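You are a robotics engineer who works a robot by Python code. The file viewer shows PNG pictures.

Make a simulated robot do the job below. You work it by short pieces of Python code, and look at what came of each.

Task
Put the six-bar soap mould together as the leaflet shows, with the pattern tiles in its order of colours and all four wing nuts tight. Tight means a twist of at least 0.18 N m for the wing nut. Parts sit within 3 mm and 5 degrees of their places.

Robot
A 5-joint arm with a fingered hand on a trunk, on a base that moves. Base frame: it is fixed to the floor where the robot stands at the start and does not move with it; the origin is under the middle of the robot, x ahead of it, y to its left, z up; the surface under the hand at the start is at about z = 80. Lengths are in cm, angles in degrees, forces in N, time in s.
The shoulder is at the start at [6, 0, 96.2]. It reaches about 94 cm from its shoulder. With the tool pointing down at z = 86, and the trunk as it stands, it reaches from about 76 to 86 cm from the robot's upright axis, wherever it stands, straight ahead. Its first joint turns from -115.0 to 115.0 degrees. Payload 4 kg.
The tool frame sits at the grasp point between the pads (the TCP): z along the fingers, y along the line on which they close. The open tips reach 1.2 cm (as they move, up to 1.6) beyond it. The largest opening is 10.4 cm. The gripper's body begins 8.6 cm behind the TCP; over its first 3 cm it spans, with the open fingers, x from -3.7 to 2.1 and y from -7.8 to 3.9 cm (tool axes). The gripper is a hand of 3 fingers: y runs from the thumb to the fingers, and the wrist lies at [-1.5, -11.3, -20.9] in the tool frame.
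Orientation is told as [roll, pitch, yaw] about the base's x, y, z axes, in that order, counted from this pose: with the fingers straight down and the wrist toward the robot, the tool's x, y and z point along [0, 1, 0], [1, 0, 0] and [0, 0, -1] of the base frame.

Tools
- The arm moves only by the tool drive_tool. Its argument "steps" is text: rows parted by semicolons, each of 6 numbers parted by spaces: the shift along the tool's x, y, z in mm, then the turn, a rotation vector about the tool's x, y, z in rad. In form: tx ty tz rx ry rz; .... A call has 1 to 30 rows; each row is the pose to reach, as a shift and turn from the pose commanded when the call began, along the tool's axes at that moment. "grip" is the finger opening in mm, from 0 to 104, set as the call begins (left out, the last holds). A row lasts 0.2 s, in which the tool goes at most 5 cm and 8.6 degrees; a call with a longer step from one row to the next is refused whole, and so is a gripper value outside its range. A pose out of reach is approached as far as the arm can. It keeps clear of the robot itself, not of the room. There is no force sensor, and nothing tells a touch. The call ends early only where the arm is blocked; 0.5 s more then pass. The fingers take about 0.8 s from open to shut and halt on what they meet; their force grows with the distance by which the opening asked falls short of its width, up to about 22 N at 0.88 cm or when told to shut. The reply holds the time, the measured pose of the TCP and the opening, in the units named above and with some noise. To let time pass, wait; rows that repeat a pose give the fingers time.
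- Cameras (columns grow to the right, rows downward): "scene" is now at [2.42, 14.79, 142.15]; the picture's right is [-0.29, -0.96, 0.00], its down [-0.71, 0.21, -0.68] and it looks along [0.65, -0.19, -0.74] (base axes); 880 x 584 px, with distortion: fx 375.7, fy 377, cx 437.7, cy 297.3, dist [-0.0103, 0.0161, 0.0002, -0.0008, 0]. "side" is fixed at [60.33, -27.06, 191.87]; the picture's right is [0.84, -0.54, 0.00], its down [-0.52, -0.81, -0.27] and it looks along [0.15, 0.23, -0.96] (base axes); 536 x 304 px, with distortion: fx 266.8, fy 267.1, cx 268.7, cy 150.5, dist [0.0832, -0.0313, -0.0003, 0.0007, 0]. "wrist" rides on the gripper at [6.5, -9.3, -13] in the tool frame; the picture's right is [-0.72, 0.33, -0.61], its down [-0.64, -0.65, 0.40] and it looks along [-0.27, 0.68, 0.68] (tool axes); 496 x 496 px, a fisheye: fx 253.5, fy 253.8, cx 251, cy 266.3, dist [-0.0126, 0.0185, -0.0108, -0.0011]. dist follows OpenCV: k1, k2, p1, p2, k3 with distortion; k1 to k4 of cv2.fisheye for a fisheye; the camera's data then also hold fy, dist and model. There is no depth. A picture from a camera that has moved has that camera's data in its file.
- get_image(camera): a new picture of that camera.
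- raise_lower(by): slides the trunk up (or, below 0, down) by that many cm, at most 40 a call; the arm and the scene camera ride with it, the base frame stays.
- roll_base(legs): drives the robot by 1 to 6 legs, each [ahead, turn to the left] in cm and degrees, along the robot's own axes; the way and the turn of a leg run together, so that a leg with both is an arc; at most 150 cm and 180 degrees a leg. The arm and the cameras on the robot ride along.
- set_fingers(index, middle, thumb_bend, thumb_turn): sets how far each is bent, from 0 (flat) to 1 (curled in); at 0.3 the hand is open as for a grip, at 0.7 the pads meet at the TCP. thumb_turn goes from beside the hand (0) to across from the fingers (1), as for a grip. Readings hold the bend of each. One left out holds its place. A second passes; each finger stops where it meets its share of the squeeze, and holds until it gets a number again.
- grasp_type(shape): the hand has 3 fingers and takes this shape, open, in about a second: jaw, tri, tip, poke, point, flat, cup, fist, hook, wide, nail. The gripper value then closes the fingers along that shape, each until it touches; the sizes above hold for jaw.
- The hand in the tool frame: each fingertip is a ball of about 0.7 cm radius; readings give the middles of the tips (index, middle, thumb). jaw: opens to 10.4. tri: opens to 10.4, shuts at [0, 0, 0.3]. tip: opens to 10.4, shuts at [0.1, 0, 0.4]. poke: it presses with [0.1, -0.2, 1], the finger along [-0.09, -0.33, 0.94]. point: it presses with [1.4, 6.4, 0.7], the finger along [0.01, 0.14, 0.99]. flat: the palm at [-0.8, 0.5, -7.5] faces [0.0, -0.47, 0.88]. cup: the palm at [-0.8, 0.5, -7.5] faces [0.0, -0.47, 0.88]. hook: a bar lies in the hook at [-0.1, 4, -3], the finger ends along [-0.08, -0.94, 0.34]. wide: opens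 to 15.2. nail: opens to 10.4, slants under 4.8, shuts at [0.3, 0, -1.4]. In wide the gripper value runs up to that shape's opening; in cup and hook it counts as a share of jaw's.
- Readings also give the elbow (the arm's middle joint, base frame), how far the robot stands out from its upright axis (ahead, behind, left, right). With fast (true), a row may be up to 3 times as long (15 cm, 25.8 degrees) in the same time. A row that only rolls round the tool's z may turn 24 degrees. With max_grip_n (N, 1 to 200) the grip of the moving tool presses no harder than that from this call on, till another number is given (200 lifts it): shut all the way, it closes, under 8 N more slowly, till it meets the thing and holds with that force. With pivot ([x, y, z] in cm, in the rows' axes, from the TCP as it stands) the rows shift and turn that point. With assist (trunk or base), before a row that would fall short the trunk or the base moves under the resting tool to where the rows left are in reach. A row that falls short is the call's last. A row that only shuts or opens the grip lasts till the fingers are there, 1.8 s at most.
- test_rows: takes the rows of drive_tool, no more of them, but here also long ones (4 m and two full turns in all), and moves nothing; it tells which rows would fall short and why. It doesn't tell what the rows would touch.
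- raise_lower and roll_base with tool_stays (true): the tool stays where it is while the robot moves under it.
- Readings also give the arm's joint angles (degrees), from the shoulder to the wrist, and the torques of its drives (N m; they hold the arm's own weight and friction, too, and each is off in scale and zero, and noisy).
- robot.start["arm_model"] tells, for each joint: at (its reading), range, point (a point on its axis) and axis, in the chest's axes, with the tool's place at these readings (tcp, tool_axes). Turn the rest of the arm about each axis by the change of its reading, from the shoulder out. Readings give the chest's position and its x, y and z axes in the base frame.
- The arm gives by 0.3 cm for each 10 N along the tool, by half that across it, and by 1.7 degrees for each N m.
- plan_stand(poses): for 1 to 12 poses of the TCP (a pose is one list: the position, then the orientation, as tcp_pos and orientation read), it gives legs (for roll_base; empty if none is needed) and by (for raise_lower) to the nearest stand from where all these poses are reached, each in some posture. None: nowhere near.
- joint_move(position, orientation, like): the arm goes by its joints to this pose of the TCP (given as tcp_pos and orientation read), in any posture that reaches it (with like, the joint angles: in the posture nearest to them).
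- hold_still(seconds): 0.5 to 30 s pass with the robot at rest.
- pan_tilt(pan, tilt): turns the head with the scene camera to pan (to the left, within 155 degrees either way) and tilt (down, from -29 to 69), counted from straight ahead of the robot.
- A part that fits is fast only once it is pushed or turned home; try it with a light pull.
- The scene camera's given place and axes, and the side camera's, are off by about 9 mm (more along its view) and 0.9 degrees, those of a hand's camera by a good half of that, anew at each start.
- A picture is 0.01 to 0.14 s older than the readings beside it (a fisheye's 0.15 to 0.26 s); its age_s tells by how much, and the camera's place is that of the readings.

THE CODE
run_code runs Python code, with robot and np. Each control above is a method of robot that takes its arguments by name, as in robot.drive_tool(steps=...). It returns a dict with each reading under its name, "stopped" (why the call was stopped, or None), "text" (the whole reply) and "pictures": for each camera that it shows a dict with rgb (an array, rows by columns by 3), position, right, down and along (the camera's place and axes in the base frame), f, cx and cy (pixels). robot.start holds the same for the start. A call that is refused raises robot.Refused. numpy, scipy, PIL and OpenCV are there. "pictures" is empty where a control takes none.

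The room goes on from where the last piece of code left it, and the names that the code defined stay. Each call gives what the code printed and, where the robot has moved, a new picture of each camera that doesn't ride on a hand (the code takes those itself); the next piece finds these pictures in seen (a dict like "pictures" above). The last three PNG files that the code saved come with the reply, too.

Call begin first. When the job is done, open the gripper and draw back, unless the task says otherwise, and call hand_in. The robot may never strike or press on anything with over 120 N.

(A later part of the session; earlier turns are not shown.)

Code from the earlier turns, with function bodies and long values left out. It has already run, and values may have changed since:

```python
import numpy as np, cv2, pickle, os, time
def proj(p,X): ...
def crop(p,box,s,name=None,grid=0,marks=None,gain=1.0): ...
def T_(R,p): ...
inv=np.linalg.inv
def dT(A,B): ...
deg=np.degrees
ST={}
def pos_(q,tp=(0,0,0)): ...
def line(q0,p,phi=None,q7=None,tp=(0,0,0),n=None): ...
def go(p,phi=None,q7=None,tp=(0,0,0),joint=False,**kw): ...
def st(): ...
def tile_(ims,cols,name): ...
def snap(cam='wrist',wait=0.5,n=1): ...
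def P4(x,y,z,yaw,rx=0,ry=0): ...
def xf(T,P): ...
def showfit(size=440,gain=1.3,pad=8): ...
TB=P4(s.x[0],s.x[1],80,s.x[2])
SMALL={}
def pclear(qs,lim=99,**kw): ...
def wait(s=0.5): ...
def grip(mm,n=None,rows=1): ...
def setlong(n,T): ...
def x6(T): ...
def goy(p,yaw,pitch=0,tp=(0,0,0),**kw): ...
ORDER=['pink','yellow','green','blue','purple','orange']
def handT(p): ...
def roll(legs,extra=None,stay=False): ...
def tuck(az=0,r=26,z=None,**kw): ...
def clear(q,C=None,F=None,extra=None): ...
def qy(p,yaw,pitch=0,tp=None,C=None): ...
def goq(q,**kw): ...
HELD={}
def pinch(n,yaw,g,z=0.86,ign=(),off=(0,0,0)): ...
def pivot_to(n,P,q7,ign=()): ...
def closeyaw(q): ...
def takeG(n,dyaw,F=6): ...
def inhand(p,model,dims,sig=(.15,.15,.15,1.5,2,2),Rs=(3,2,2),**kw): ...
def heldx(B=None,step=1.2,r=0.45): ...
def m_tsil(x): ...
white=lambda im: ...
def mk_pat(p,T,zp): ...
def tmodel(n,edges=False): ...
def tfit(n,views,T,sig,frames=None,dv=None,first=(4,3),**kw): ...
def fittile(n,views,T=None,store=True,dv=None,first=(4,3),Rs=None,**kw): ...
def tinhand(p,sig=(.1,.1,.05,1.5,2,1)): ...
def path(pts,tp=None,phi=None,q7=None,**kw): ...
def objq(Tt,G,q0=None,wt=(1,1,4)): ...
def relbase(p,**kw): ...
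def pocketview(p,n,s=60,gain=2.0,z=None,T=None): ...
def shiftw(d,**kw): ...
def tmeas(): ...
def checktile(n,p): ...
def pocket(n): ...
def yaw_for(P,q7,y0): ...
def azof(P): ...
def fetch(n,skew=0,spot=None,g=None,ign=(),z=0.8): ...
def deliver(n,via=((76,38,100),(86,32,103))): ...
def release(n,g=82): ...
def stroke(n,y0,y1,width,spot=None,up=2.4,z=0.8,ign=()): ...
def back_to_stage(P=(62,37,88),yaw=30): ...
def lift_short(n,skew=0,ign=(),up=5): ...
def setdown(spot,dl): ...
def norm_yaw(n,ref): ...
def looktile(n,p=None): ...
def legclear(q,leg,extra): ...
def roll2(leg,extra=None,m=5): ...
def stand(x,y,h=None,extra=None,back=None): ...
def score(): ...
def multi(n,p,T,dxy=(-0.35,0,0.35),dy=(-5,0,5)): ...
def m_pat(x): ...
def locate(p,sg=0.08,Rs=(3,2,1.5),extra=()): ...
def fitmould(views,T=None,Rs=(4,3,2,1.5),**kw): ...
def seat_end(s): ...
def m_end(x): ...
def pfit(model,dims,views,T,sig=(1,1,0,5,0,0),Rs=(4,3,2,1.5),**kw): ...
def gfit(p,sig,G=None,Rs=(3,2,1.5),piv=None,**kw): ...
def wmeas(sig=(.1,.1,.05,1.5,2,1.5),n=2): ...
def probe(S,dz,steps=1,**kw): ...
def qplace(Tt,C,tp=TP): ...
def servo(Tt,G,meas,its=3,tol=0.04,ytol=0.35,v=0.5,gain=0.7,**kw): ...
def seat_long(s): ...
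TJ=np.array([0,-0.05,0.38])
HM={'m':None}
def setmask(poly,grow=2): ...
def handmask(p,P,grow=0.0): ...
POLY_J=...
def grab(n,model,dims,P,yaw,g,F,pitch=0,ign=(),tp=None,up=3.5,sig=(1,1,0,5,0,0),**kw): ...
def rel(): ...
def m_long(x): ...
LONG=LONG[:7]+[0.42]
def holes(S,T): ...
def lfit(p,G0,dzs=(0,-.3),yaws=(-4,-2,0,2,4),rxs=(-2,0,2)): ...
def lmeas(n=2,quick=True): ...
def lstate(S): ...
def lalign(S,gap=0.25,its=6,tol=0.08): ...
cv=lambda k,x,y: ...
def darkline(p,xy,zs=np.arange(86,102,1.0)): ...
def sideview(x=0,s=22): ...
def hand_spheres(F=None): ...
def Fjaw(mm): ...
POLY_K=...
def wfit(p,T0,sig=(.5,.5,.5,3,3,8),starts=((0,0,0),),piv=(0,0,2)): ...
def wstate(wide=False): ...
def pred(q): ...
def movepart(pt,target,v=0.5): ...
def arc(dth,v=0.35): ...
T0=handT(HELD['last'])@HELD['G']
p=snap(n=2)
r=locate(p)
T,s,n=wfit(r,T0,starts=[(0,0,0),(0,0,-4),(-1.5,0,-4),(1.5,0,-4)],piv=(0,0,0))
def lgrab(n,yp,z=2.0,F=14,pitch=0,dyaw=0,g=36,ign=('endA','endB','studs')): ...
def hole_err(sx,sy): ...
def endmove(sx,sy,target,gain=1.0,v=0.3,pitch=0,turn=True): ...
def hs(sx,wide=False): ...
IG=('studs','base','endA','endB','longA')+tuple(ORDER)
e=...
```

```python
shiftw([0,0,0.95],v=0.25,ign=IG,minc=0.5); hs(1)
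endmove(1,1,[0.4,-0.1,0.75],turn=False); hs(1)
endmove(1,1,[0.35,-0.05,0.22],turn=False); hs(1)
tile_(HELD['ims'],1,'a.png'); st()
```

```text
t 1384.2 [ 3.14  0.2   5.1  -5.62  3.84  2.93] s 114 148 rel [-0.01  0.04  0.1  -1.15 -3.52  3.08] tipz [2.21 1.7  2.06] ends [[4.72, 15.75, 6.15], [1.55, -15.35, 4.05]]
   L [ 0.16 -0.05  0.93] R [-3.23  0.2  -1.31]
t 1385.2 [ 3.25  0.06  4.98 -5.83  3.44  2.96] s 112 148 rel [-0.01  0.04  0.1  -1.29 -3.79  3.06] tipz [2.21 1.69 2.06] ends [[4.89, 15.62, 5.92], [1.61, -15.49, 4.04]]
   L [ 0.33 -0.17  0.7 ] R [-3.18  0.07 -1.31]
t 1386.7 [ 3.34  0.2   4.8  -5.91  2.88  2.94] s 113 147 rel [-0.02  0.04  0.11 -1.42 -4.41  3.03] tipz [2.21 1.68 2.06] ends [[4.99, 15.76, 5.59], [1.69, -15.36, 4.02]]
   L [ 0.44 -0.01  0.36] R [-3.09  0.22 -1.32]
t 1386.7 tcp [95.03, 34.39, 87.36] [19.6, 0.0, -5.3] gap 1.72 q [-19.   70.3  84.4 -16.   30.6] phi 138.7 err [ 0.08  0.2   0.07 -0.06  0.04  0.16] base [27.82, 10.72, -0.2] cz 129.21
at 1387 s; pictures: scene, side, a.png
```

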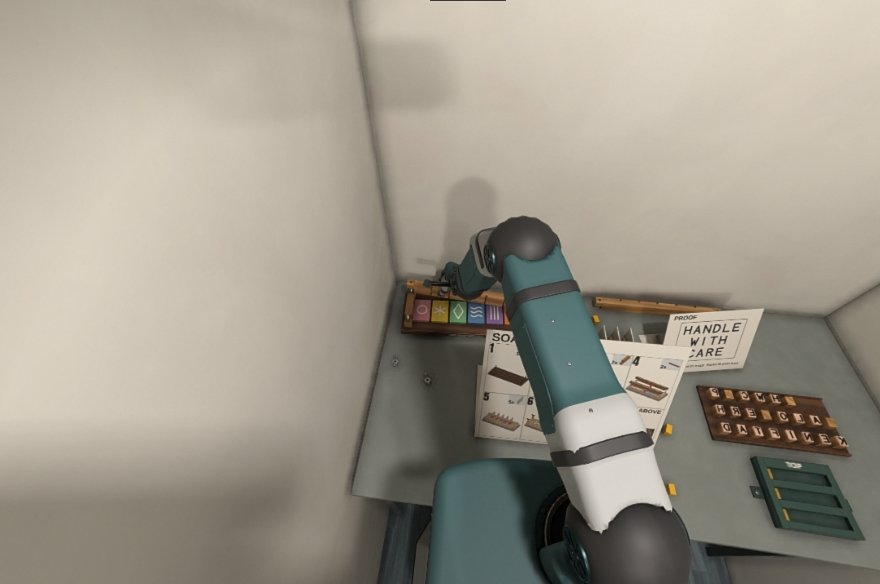

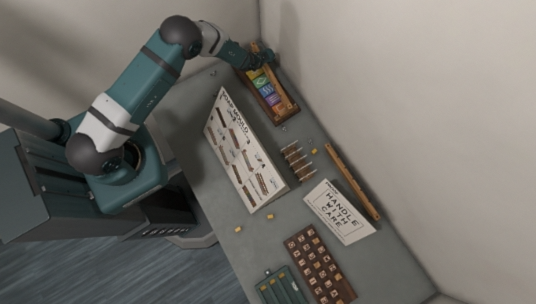

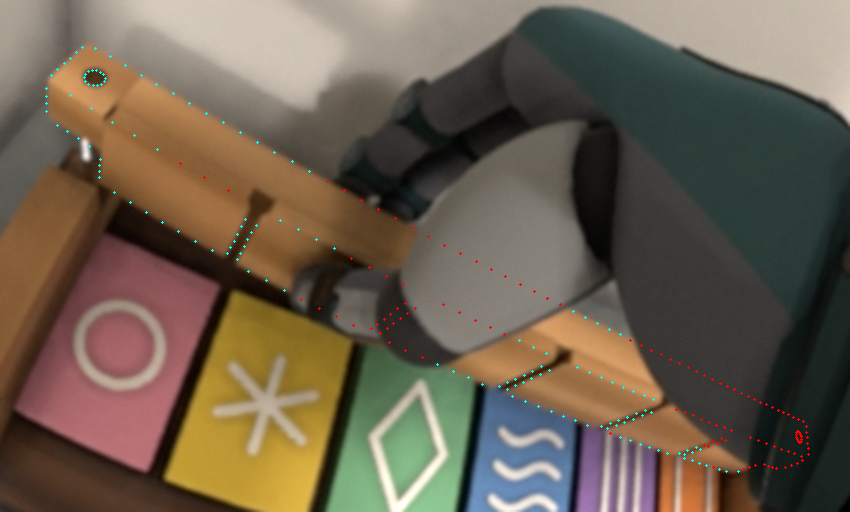

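```python
goy(pos_(ST['qc'],TJ)+[0.15,0,0],closeyaw(ST['qc'])+3.5,-3,TJ,v=0.3,w=0.8,ign=IG,minc=0.5); hs(1,True)
endmove(1,1,[0.1,-0.03,0.2],turn=False,pitch=-3,gain=0.9); hs(1)
tile_(HELD['ims'],1,'a.png'); st()
```

```text
t 1389.2 [ 3.78  0.14  4.8  -4.05  2.89  0.39] s 127 163 rel [-0.02  0.06  0.11 -3.   -2.21  2.96] tipz [2.19 1.86 2.01] ends [[4.89, 15.75, 5.59], [2.67, -15.47, 4.01]]
   L [ 0.22 -0.01  0.37] R [-2.15  0.11 -1.32]
t 1390.3 [ 3.72  0.09  4.76 -3.78  2.73 -0.08] s 124 161 rel [-0.02  0.07  0.11 -2.78 -2.52  2.9 ] tipz [2.19 1.84 2.01] ends [[4.75, 15.71, 5.51], [2.69, -15.52, 4.01]]
   L [ 0.06 -0.04  0.28] R [-2.14  0.07 -1.32]
t 1390.3 tcp [94.93, 34.2, 87.42] [17.5, -3.1, -1.8] gap 1.69 q [-19.1  70.4  85.4 -19.1  26. ] phi 136.7 err [-0.07  0.06 -0.15 -0.15 -0.06  0.13] base [27.82, 10.72, -0.2] cz 129.21
at 1390 s; pictures: scene, side, a.png
```

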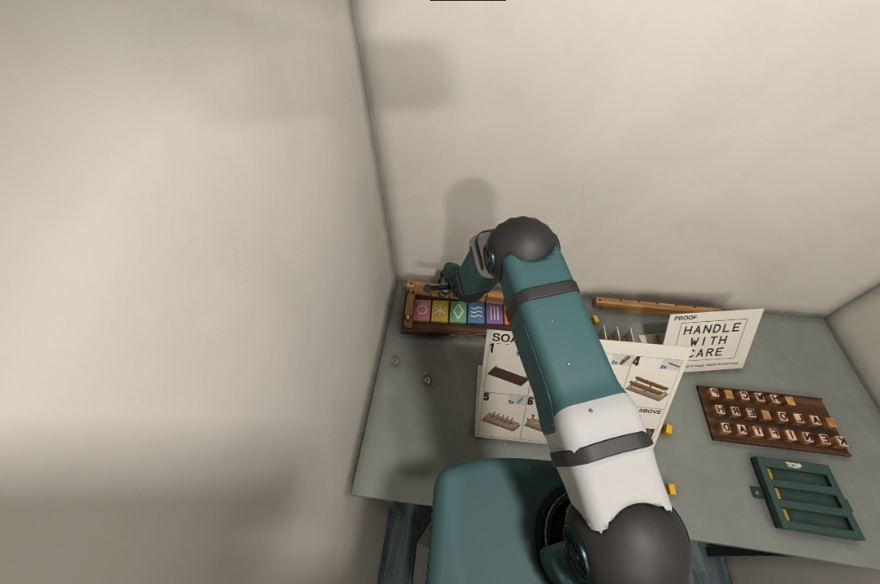

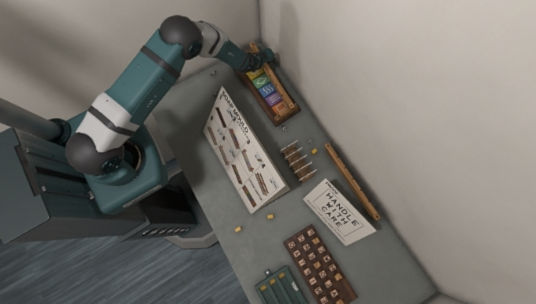

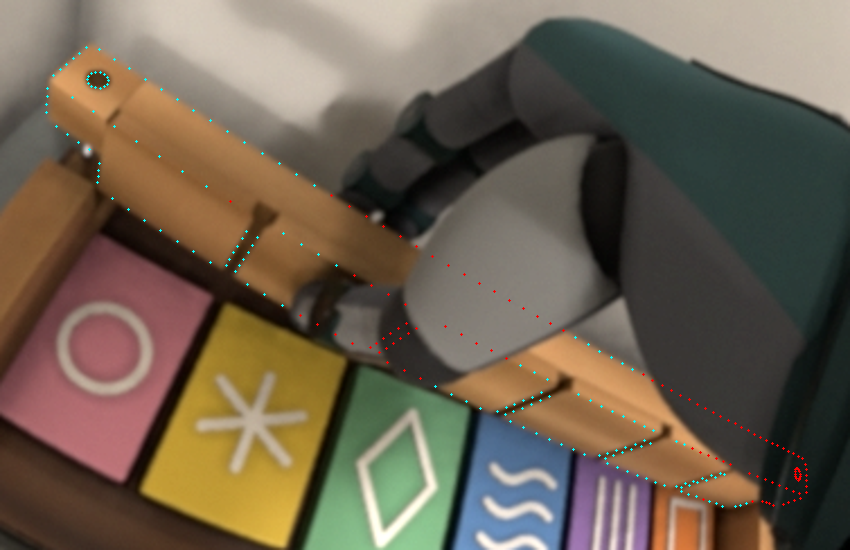

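```python
def lag(): return (ST['T'][:3,3]-ST['Tc'][:3,3]).round(2)
shiftw([-0.04,0.02,-0.35],v=0.15,ign=IG,minc=0.5); hs(1); print(lag())
z0=hole_err(1,1)[2]
shiftw([0,0,-0.25],v=0.15,ign=IG,minc=0.5); hs(1); print(lag())
tile_(HELD['ims'],1,'a.png'); st()
```

```text
t 1392.4 [ 3.71  0.14  4.44 -3.42  1.78  0.11] s 117 155 rel [-0.03  0.06  0.12 -2.48 -3.48  3.12] tipz [2.29 1.83 2.11] ends [[4.64, 15.77, 4.93], [2.77, -15.5, 3.95]]
   L [-0.04  0.04 -0.32] R [-2.04  0.12 -1.36]
[ 0.16  0.01 -0.02]
t 1393.6 [ 3.74  0.15  4.27 -3.42  1.26  0.18] s 117 153 rel [-0.03  0.06  0.11 -2.49 -3.95  3.14] tipz [2.3  1.82 2.03] ends [[4.67, 15.79, 4.62], [2.8, -15.49, 3.93]]
   L [-0.01  0.08 -0.64] R [-2.01  0.14 -1.37]
[ 0.12 -0.1   0.06]
t 1393.6 tcp [94.96, 34.23, 86.76] [17.4, -3.0, -1.7] gap 1.69 q [-19.2  71.5  84.5 -19.2  26.1] phi 136.8 err [-0.07  0.12 -0.08 -0.03 -0.15  0.09] base [27.82, 10.72, -0.2] cz 129.21
at 1394 s; pictures: scene, side, a.png
```

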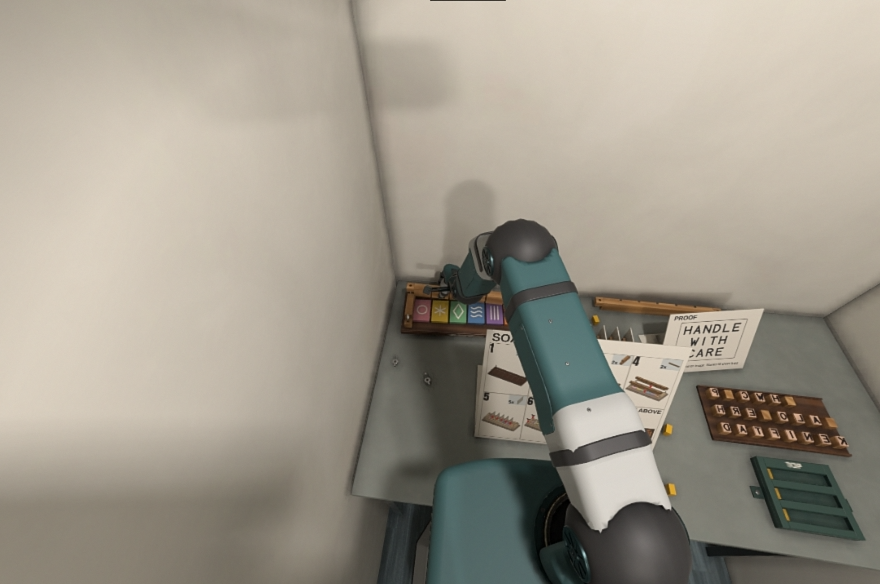

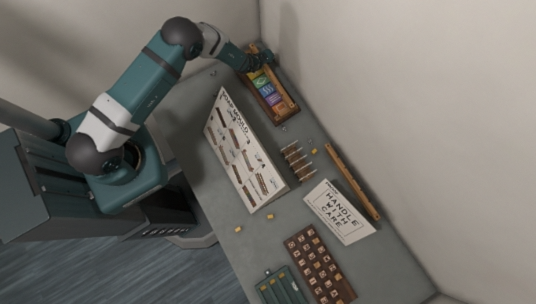

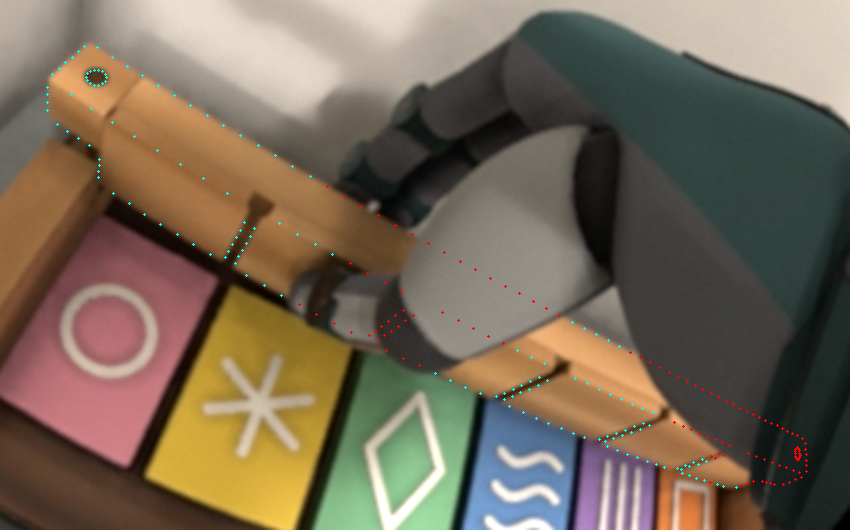

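```python
shiftw([0,0,-0.45],v=0.15,ign=IG,minc=0.5); hs(1); print(lag())
def lrelease(n,g=40,up=3.6):
    T0=handT(HELD['last'])@HELD['G']; grip(g,rows=4); HELD.clear(); HM['m']=None; setlong(n,T0)
    shiftw([0,0,up],v=0.8,ign=IG,minc=0.4); p=snap(n=2); r=locate(p); sg=np.sign(T0[1,1])
    best=None
    for dz,rx in ((0,0),(-.45,-1.5),(-.9,-3),(-.45,1.5),(-.9,0),(-1.8,0)):
        T,s,k=wfit(r,T0@P4(0,0,dz,0,rx*sg,0))
        if best is None or s>best[1]: best=(T,s,k)
    T,s,k=wfit(r,best[0]); setlong(n,T); L=inv(TB)@T; print(x6(L).round(2),round(s),k,xf(L,[[0,16.76*sg,1.72],[0,-16.76*sg,1.72]]).round(2).tolist()); return showfit(900,pad=20,gain=1.5)
tile_(lrelease('longA'),1,'a.png')
```

```text
t 1395.4 [ 3.68  0.12  4.   -3.55  0.39  0.12] s 114 152 rel [-0.02  0.05  0.11 -2.62 -4.83  3.04] tipz [2.3  1.8  2.07] ends [[4.65, 15.76, 4.11], [2.71, -15.52, 3.9]]
   L [-0.03  0.08 -1.16] R [-2.1   0.14 -1.39]
[0.03 0.01 0.13]
[ 3.69  0.11  3.94 -3.65  0.22 -0.11] 99 133 [[4.75, 16.83, 5.73], [2.62, -16.62, 5.59]]
at 1400 s; pictures: scene, side, a.png
```

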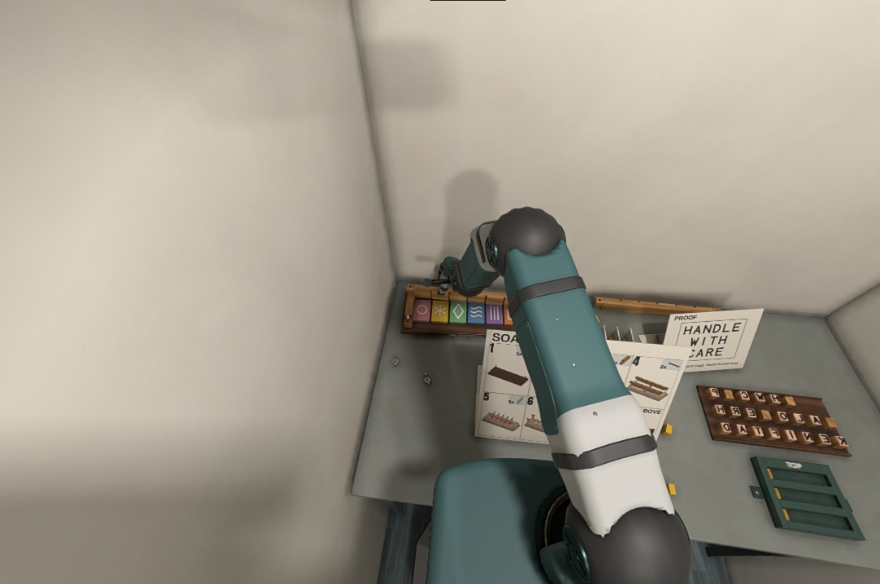

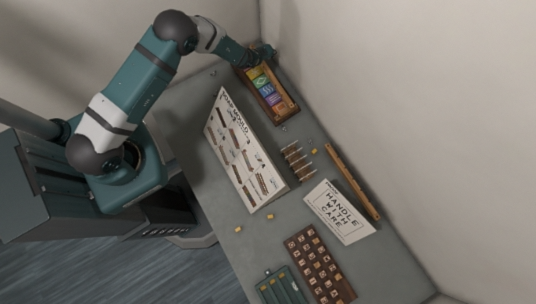

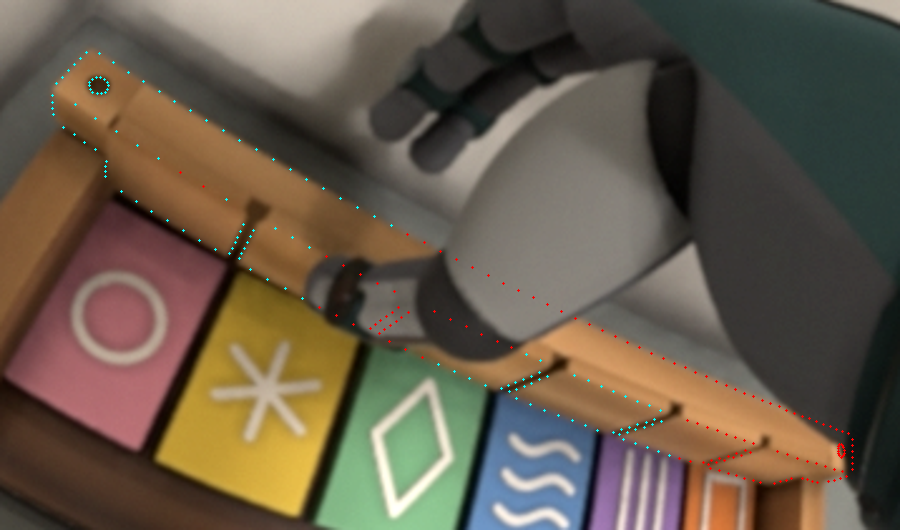

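```python
lgrab('longA',-2.0,z=2.1,F=14); print(hole_err(1,1),hole_err(1,-1))
shiftw([0,0,0.85],v=0.2,ign=IG,minc=0.5); hs(1,True)
assert hole_err(1,1)[2]<-0.5
tile_(HELD['ims'],1,'a.png'); st()
```

```text
grab [ 3.58  0.11  3.97 -3.88  0.1   0.78] 172 221 [ 0.7   1.34  0.42 -1.15  1.3   0.48  0.   -1.66  0.3 ]
piv [ 0.143 -2.046  2.076]
[-0.011  0.068 -1.277] [-2.279  0.145 -1.337]
t 1411.1 [ 3.45 -0.05  4.66 -4.33 -2.93  1.46] s 164 209 rel [ 0.    0.01 -0.03 -0.45 -2.96  0.69] tipz [2.25 1.79 2.16] ends [[4.61, 15.55, 3.86], [2.28, -15.66, 5.46]]
   L [-0.01 -0.04 -1.48] R [-2.5   0.1   0.24]
t 1411.1 tcp [94.34, 24.62, 87.28] [9.7, -0.1, -1.8] gap 1.47 q [-11.1  67.3  90.  -15.5  15.9] phi 141.8 err [ 0.13 -0.08 -0.04 -0.09 -0.18 -0.07] base [27.82, 10.72, -0.2] cz 129.21
at 1411 s; pictures: scene, side, a.png
```

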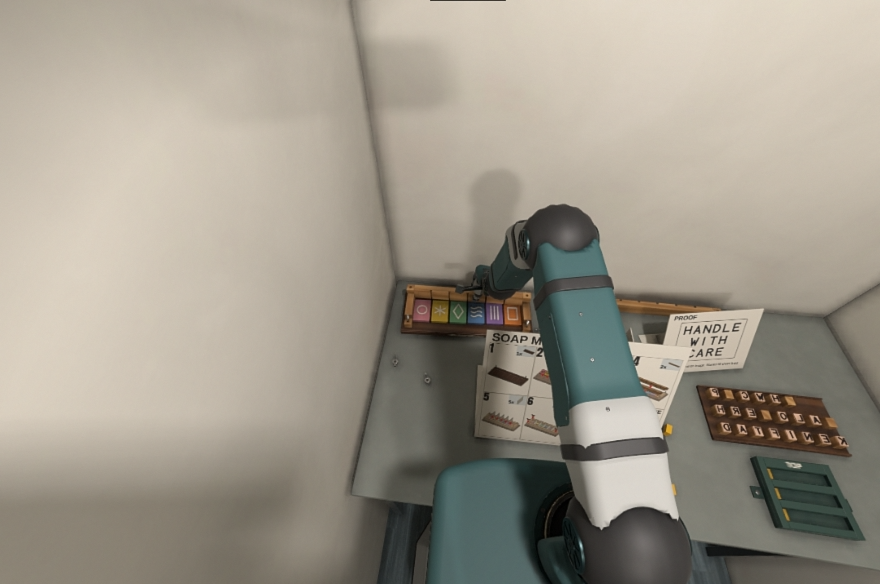

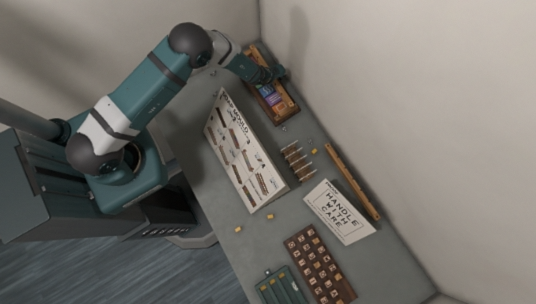

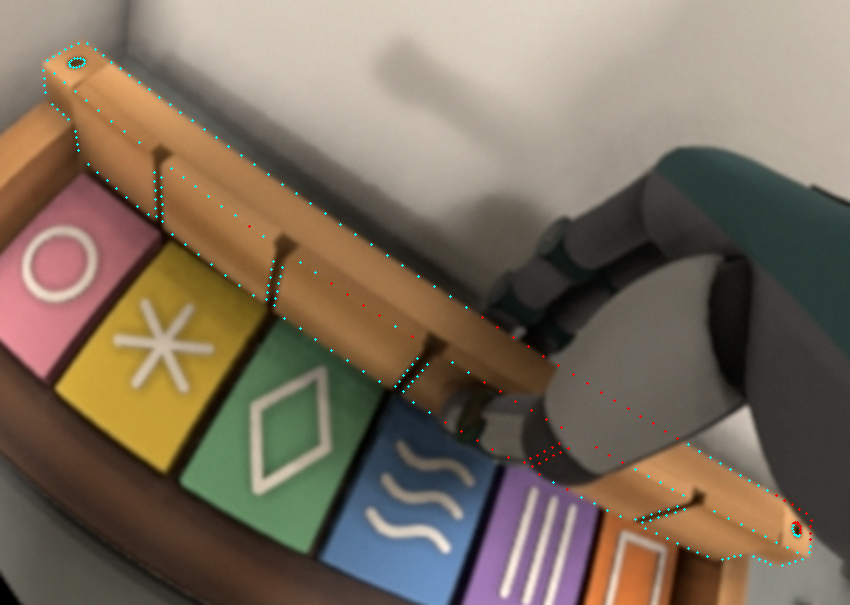

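```python
e=hole_err(1,-1); endmove(1,-1,[-1.2,e[1],0.3],turn=True,pitch=-1); hs(1)
e=hole_err(1,-1); endmove(1,-1,[0,e[1]-0.03,0.3],turn=False,pitch=-1); hs(1)
for i in range(4):
    e=hole_err(1,-1)
    if abs(e[0])<0.07: break
    endmove(1,-1,[0,e[1],max(min(e[2],0.3),0.15)],turn=False,pitch=-1,gain=0.7); hs(1)
tile_(HELD['ims'],1,'a.png'); st()
```

```text
t 1413.3 [ 4.21 -0.05  4.68 -1.9  -2.93  0.79] s 165 221 rel [-0.01 -0.04 -0.05 -0.09 -1.58  1.1 ] tipz [2.27 1.85 2.12] ends [[4.71, 15.59, 3.88], [3.7, -15.69, 5.48]]
   L [ 0.03  0.01 -1.46] R [-1.06  0.07  0.26]
t 1414.7 [ 4.74 -0.06  4.67 -0.13 -2.93  0.65] s 162 212 rel [-0.   -0.03 -0.07  1.71 -1.47  0.91] tipz [2.29 1.87 2.16] ends [[4.77, 15.59, 3.87], [4.72, -15.71, 5.47]]
   L [ 0.04  0.   -1.46] R [-0.02  0.05  0.25]
t 1414.7 tcp [95.91, 24.41, 87.17] [8.3, -1.1, 0.4] gap 1.51 q [-11.1  68.4  87.  -14.3  13.2] phi 141.1 err [-0.13  0.17  0.1  -0.09  0.05 -0.05] base [27.82, 10.72, -0.2] cz 129.21
at 1415 s; pictures: scene, side, a.png
```

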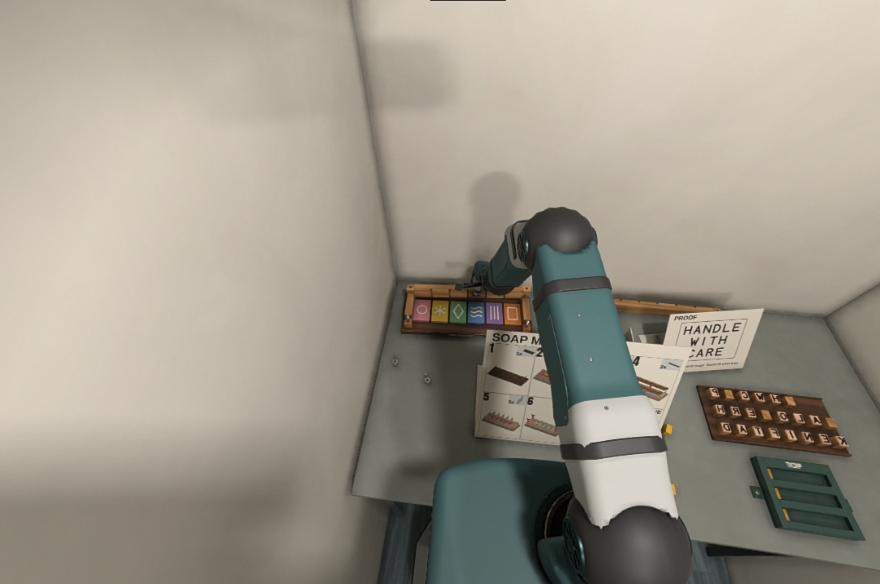

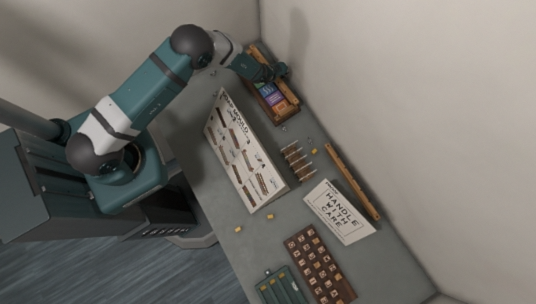

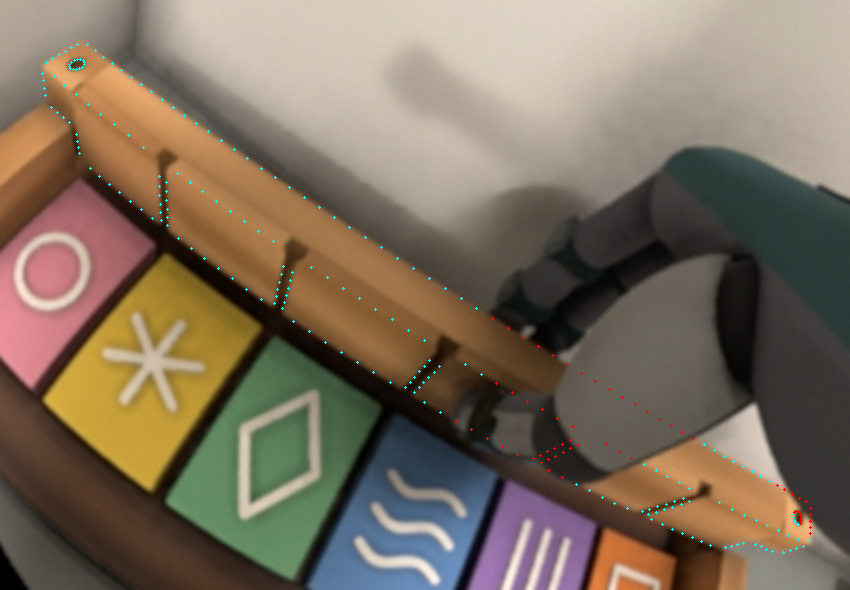

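```python
def descend(sx,steps,dz=0.35):
    for i in range(steps):
        z0=(hole_err(sx,1)[2]+hole_err(sx,-1)[2])/2
        shiftw([0,0,-dz],v=0.15,ign=IG,minc=0.4); hs(sx); z1=(hole_err(sx,1)[2]+hole_err(sx,-1)[2])/2; print('   lag',lag())
        if z0-z1<dz*0.35 or lag()[2]>0.33: print('blocked?'); break
descend(1,4)
tile_(HELD['ims'],1,'a.png'); st()
```

```text
t 1416.5 [ 4.75 -0.01  4.37 -0.08 -1.86  0.57] s 165 217 rel [-0.02 -0.02 -0.04  1.72 -0.44  0.8 ] tipz [2.23 1.85 2.12] ends [[4.77, 15.65, 3.86], [4.74, -15.67, 4.88]]
   L [ 0.04  0.04 -1.46] R [ 0.    0.06 -0.37]
   lag [-0.03 -0.04 -0.07]
t 1418.3 [ 4.71  0.03  4.14 -0.2  -1.03  0.56] s 169 222 rel [-0.02 -0.03 -0.03  1.59  0.36  0.83] tipz [2.22 1.94 2.12] ends [[4.76, 15.7, 3.85], [4.65, -15.64, 4.42]]
   L [ 0.03  0.06 -1.45] R [-0.08  0.06 -0.84]
   lag [-0.02 -0.07 -0.01]
t 1420.1 [ 4.7   0.05  3.75 -0.27 -0.6   1.17] s 171 225 rel [-0.01 -0.03 -0.02  1.57  0.8   1.46] tipz [2.22 1.95 2.08] ends [[4.76, 15.72, 3.59], [4.63, -15.62, 3.92]]
   L [ 0.06  0.06 -1.7 ] R [-0.09  0.07 -1.35]
   lag [ 0.02  0.06 -0.04]
t 1422.0 [ 4.67  0.    3.52 -0.18 -1.47  1.2 ] s 160 218 rel [-0.01 -0.03 -0.04  1.6  -0.04  1.47] tipz [2.24 1.95 2.14] ends [[4.71, 15.67, 3.12], [4.63, -15.66, 3.92]]
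   L [-0.    0.04 -2.19] R [-0.09  0.05 -1.33]
   lag [-0.02 -0.05  0.23]
t 1422.0 tcp [95.71, 24.47, 86.11] [8.3, -1.1, 0.4] gap 1.35 q [-11.2  70.3  85.7 -14.8  13.2] phi 141.2 err [-0.02 -0.02 -0.24 -0.09  0.05 -0.05] base [27.82, 10.72, -0.3] cz 129.21
at 1422 s; pictures: scene, side, a.png
```

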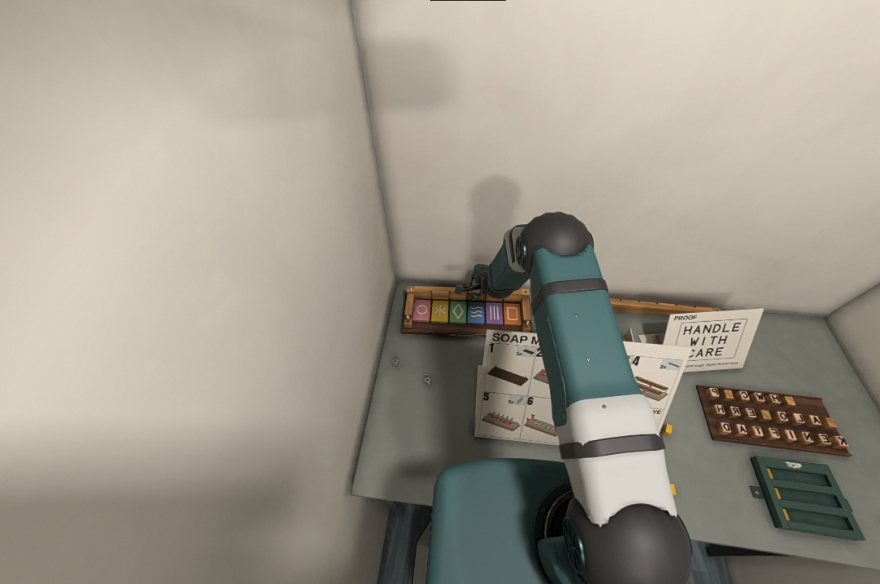

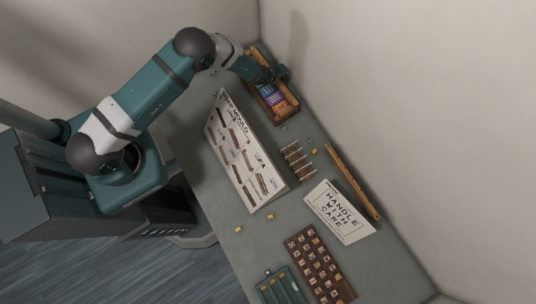

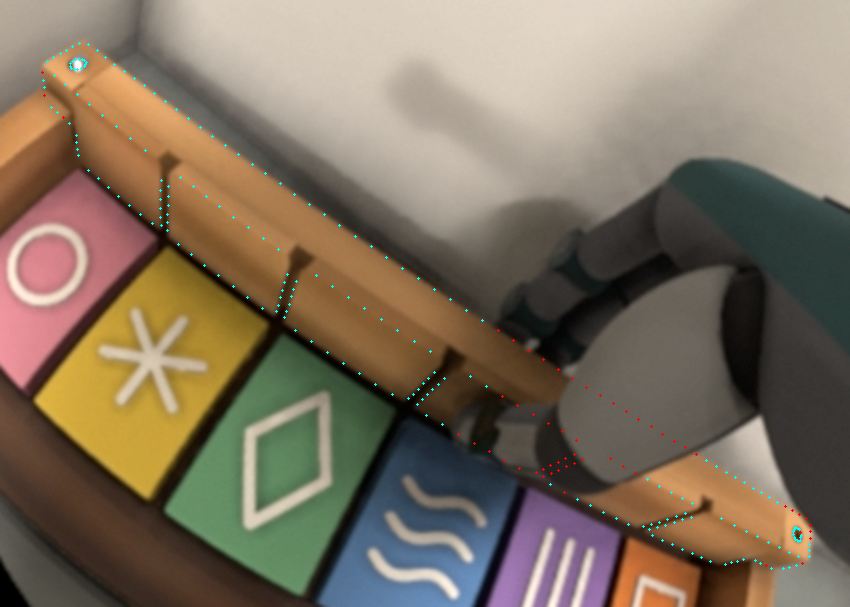

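```python
shiftw([0.2,0,0.15],v=0.15,ign=IG,minc=0.4); hs(1); print(lag())
descend(1,2)
tile_(HELD['ims'],1,'a.png'); st()
```

```text
t 1423.5 [ 4.81  0.02  3.46  0.02 -1.18 -0.15] s 163 220 rel [-0.05 -0.04 -0.06  1.71  0.34  0.03] tipz [2.27 1.91 2.22] ends [[4.8, 15.68, 3.14], [4.81, -15.65, 3.78]]
   L [ 0.05  0.05 -2.17] R [ 0.06  0.06 -1.48]
[-0.01  0.04  0.12]
t 1425.3 [ 4.8   0.05  3.21 -0.04 -0.39  0.06] s 167 220 rel [-0.03 -0.04 -0.08  1.68  1.11  0.31] tipz [2.29 1.95 2.23] ends [[4.81, 15.72, 3.1], [4.79, -15.62, 3.31]]
   L [ 0.07  0.06 -2.19] R [ 0.04  0.06 -1.96]
   lag [ 0.04 -0.06  0.  ]
t 1427.1 [ 4.85  0.07  2.91 -0.03  0.18 -0.1 ] s 166 223 rel [-0.04 -0.05 -0.06  1.68  1.67  0.14] tipz [2.23 1.94 2.23] ends [[4.86, 15.74, 2.96], [4.84, -15.6, 2.86]]
   L [ 0.11  0.07 -2.32] R [ 0.09  0.07 -2.42]
   lag [-0.   -0.    0.03]
t 1427.1 tcp [95.93, 24.52, 85.36] [8.2, -1.1, 0.3] gap 1.37 q [-11.2  71.4  84.4 -14.7  13.1] phi 141.1 err [ 0.   -0.   -0.03 -0.1  -0.05  0.02] base [27.82, 10.72, -0.2] cz 129.2
at 1427 s; pictures: scene, side, a.png
```

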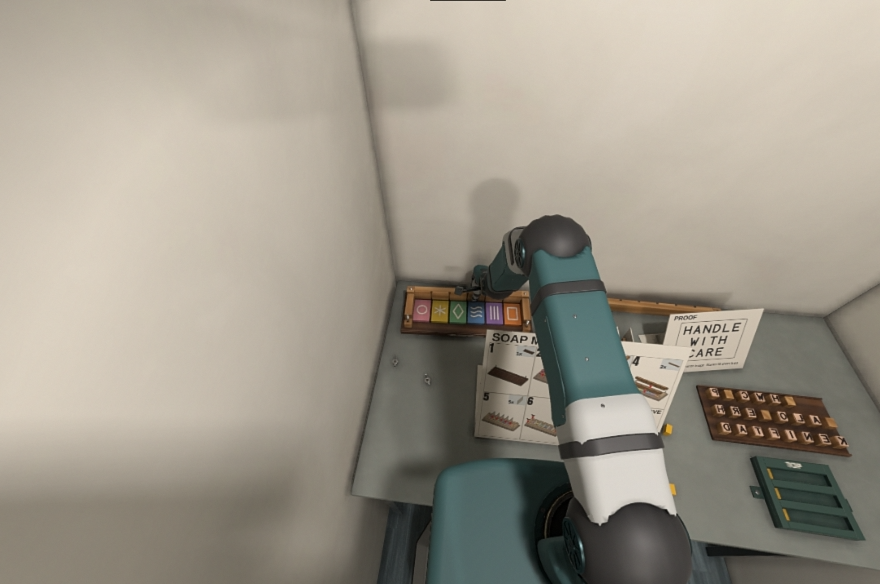

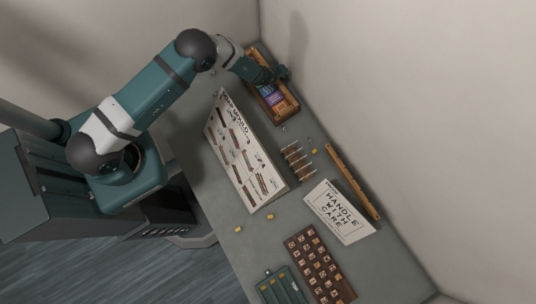

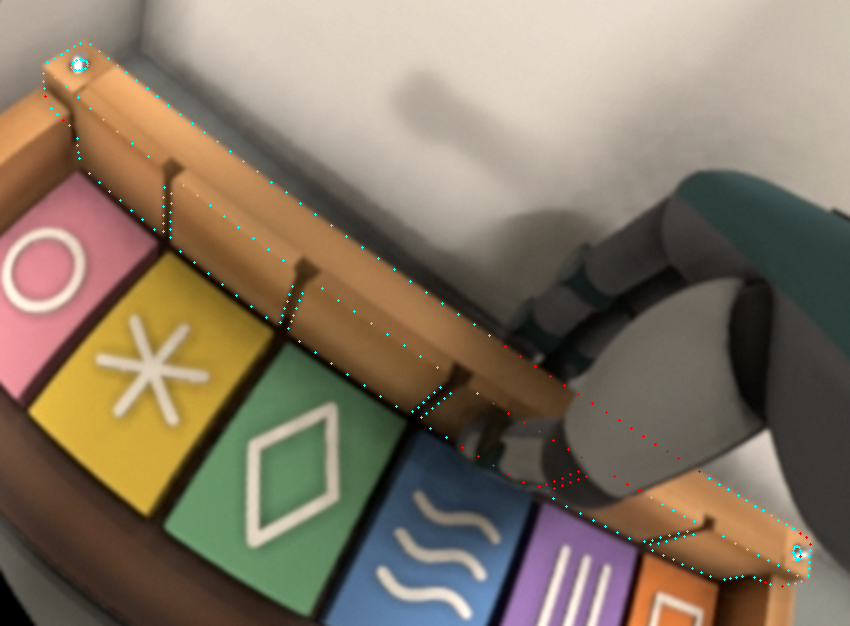

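```python
descend(1,2,0.38)
ims=HELD['ims']; tile_(ims+lrelease('longA'),2,'a.png'); st()
```

```text
t 1428.9 [ 4.78  0.07  2.4  -0.08  0.07  1.48] s 138 216 rel [-0.07 -0.09 -0.11  1.64  1.56  1.74] tipz [2.31 2.01 2.23] ends [[4.8, 15.74, 2.42], [4.76, -15.6, 2.38]]
   L [ 0.1   0.07 -2.86] R [ 0.05  0.07 -2.9 ]
   lag [-0.01  0.07  0.02]
t 1430.8 [ 4.9   0.08  2.17 -0.1   0.01 -0.77] s 156 214 rel [-0.02 -0.08 -0.03  1.6   1.54 -0.51] tipz [2.19 1.89 2.22] ends [[4.93, 15.75, 2.17], [4.87, -15.59, 2.17]]
   L [ 0.15  0.07 -3.11] R [ 0.1   0.07 -3.11]
   lag [0.06 0.01 0.07]
[ 4.84  0.07  2.13 -0.03  0.13  0.42] 150 206 [[4.87, 16.83, 3.89], [4.85, -16.69, 3.82]]
t 1434.9 tcp [95.88, 24.42, 88.17] [8.2, -1.1, 0.3] gap 3.88 q [-11.1  67.1  87.7 -13.6  13.2] phi 141.2 err [-0.1  -0.05 -0.02 -0.1  -0.05  0.02] base [27.82, 10.72, -0.2] cz 129.21
at 1435 s; pictures: scene, side, a.png
```

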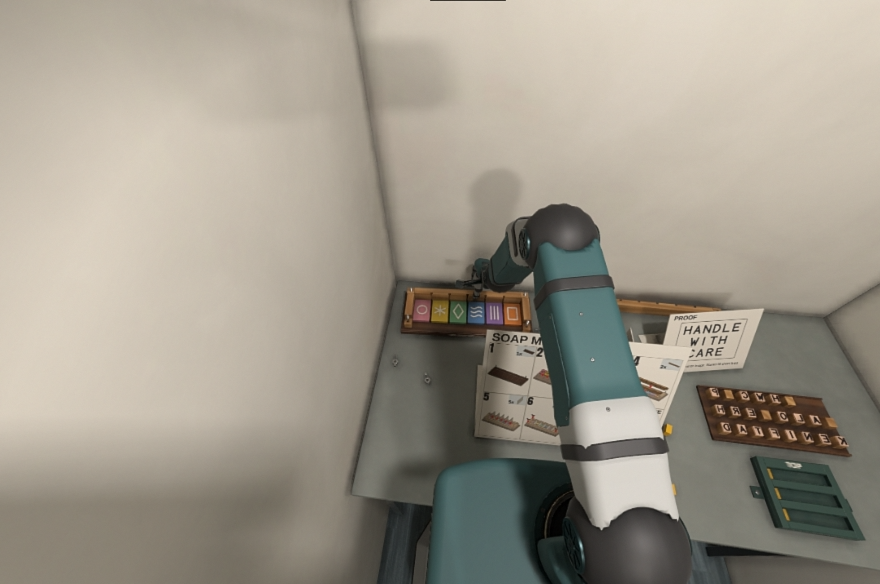

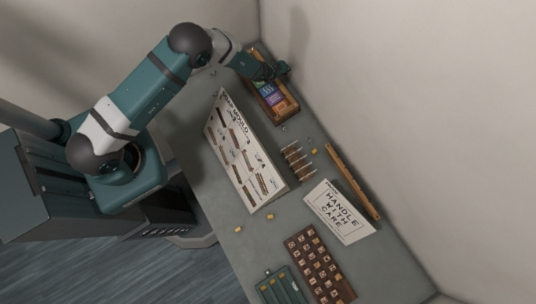

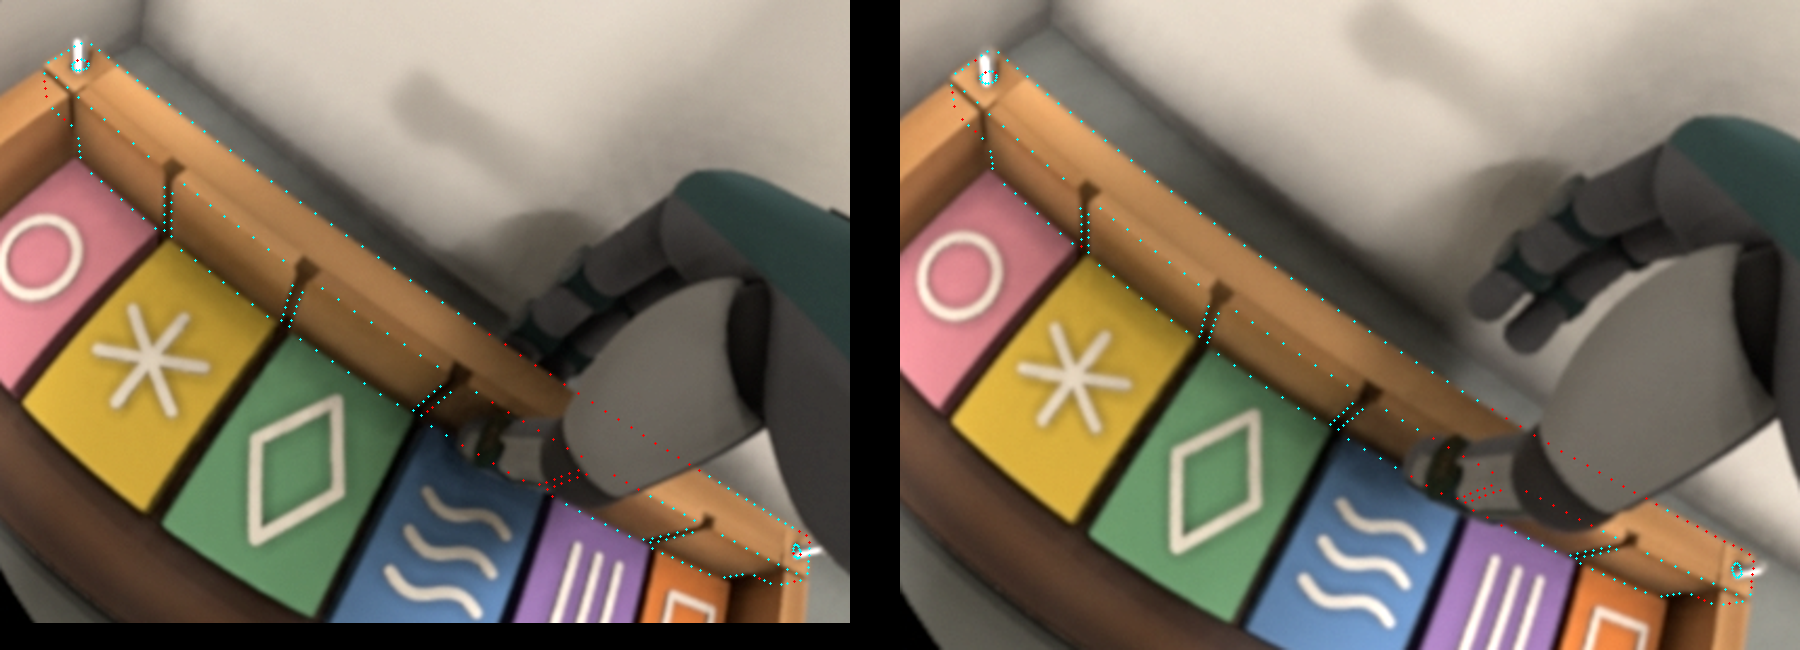

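```python
SMALL['longA']=(SMALL['longA'][0]@P4(0,0,0.05,0),SMALL['longA'][1])
P=pos_(ST['qc'],TJ); go(P+[-2,0,7],tp=TJ,v=2); grip(76)
TLb=SMALL['longB'][0]; c=xf(TLb,[0,-13.3,2.3])[0]; print(c)
Pg=np.array([94.9,c[1],82.4]); q=qy(Pg,-2,0,TJ); print(q,pclear([q],lim=4,F=Fjaw(76)),pclear([q],lim=4,F=np.array([[.6,2.7,.4],[-1.1,2.7,.4],[0,-.5,.3]])))
goy(np.array([93,-14,95.]),-2,0,TJ,v=2.5); p=snap(n=2); T,s,k=wfit(p,TLb,sig=(.5,.5,.01,2,.01,.01)); print(x6(T),s,k); setlong('longB',T)
crop(p,(0,100,496,496),2.2,'a.png',gain=1.4,marks=proj(p,[[93.5,-6.3,80.9],[92,-11.5,81.2],[87.2,4.6,80.9]]))
```

```text
[ 97.719 -16.282  82.3  ]
[ 22.876  78.002  73.296 -11.52  -26.949] {'back': 0.55, 'table': 1.61, 'longB': -0.06, 'rack': 2.96, 'div2': 2.14, 'div3': 0.76, 'div4': 3.01, 'q1': 2.62} {'back': 1.23, 'table': 1.59, 'longB': -1.54, 'div2': 3.81, 'div3': 3.32, 'q1': 2.68}
[ 97.172 -29.58   80.002 177.849   0.      0.001] 125.88526087521277 165
at 1442 s; pictures: scene, side, a.png
```

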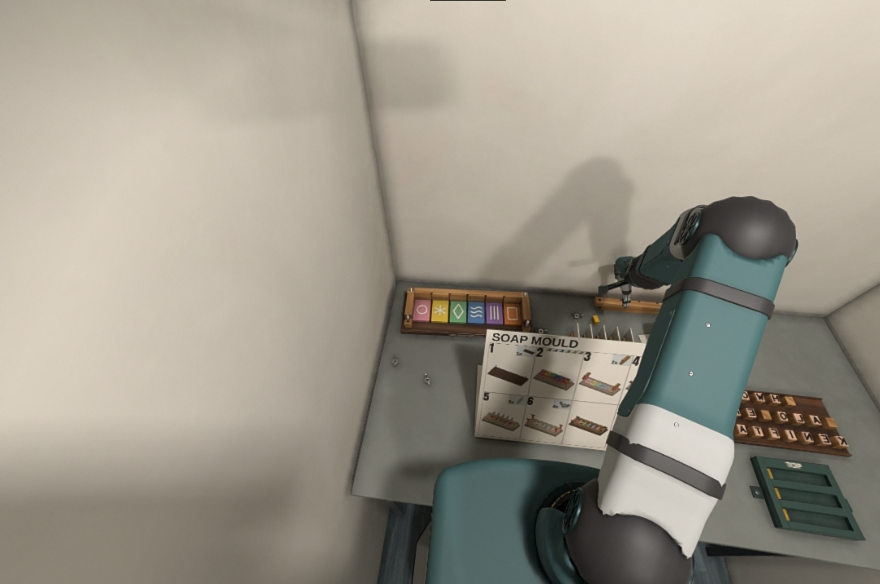

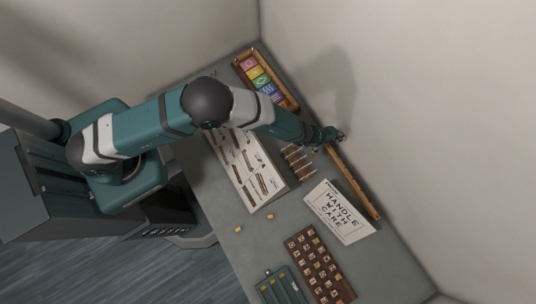

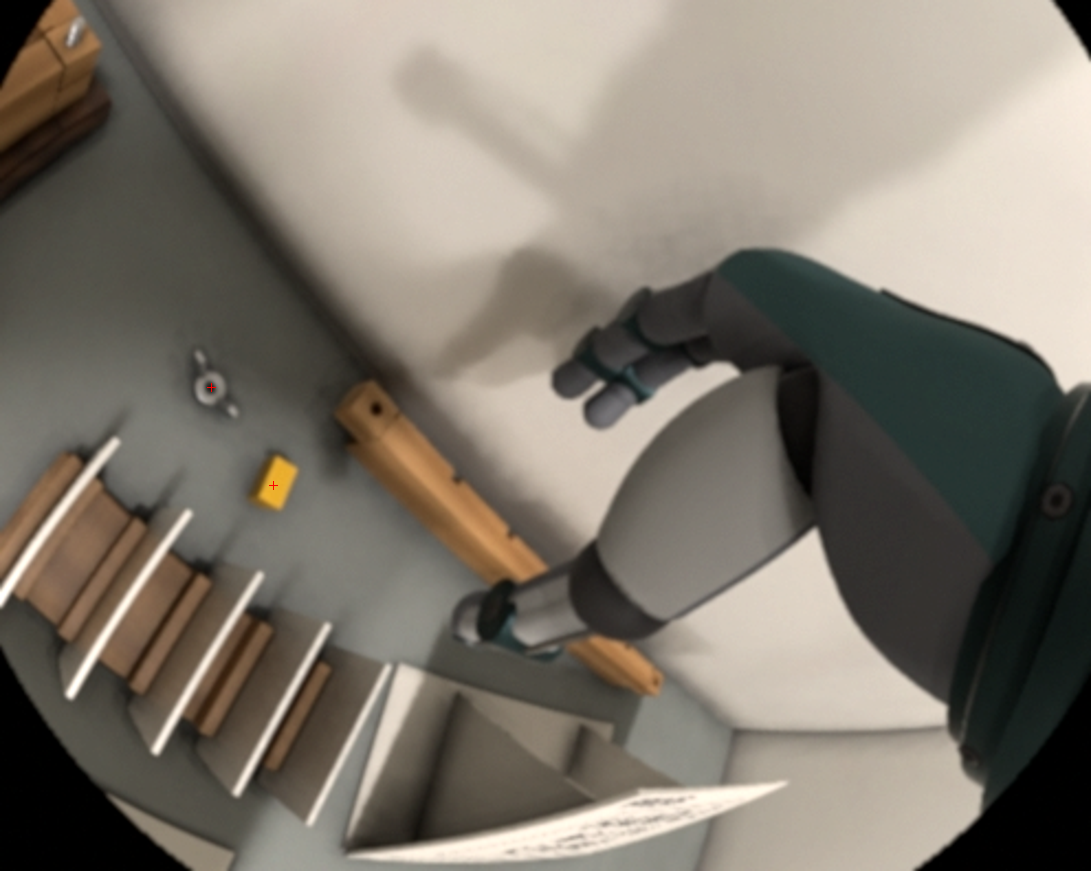

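```python
Pg=np.array([94.8,-17.4,82.3]); grip(86,rows=3); print(ST['F'].ravel())
q=qy(Pg,-2,0,TJ); print(pclear(line(qy(Pg+[0,0,8],-2,0,TJ),Pg,tp=TJ),lim=3))
goy(Pg+[0,0,8],-2,0,TJ,v=1.5,minc=0.4); goy(Pg+[0,0,2.6],-2,0,TJ,v=1,minc=0.4)
p=snap(n=2); d=Pg+[0,0,2.6]-xf(handT(p),TJ)[0]; T,s,k=wfit(p,SMALL['longB'][0],sig=(.5,.5,.01,2,.01,.01)); print(d,x6(T),xf(inv(T)@handT(p),ST['F']))
shiftw(d*0.7+[0,0,-2.6],v=0.5,minc=0.3,ign=('longB',)); p1=snap()
grip(0,3); wait(1); print(ST['F'].ravel()); grip(0,12); wait(0.5); p=snap(n=2); print(ST['F'].ravel())
setmask(POLY_K,2)
T,s,k=wfit(p,T@P4(0.8,0,0,3),starts=[(a,0,0) for a in(-2,0,2)],piv=(0,8,0)); print(x6(T),s,k)
tile_([crop(p1,(100,150,496,470),2,gain=1.5)]+showfit(800,pad=30,gain=1.5),2,'a.png'); st()
```

```text
[ 0.62  5.03  0.5  -1.15  4.91  0.38 -0.04 -5.12  0.33]
{'back': 0.53, 'table': 1.38, 'longB': 0.33, 'rack': 2.46, 'div2': 2.97, 'div3': 0.51, 'div4': 1.86}
[-0.026 -0.076  0.055] [ 97.157 -29.559  79.993 177.783  -0.002   0.001] [[ -2.28  -12.696   4.591]
 [ -2.216 -11.085   5.297]
 [  7.872 -12.107   4.868]]
[ 0.63  3.15  0.39 -1.13  3.43  0.5   0.01 -0.22  0.23]
[ 0.58  2.95  0.4  -1.12  3.15  0.41  0.01  0.03  0.29]
[  96.563  -29.629   80.074 -179.418    0.004   -0.754] 120.86721876923465 194
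t 1458.2 tcp [95.01, -17.43, 82.64] [-17.7, 0.0, -2.1] gap 2.22 q [ 23.8  78.7  71.9 -11.1 -28.1] phi 139.5 err [-0.06  0.18  0.08  0.02  0.08  0.05] base [27.82, 10.72, -0.2] cz 129.16
at 1458 s; pictures: scene, side, a.png
```

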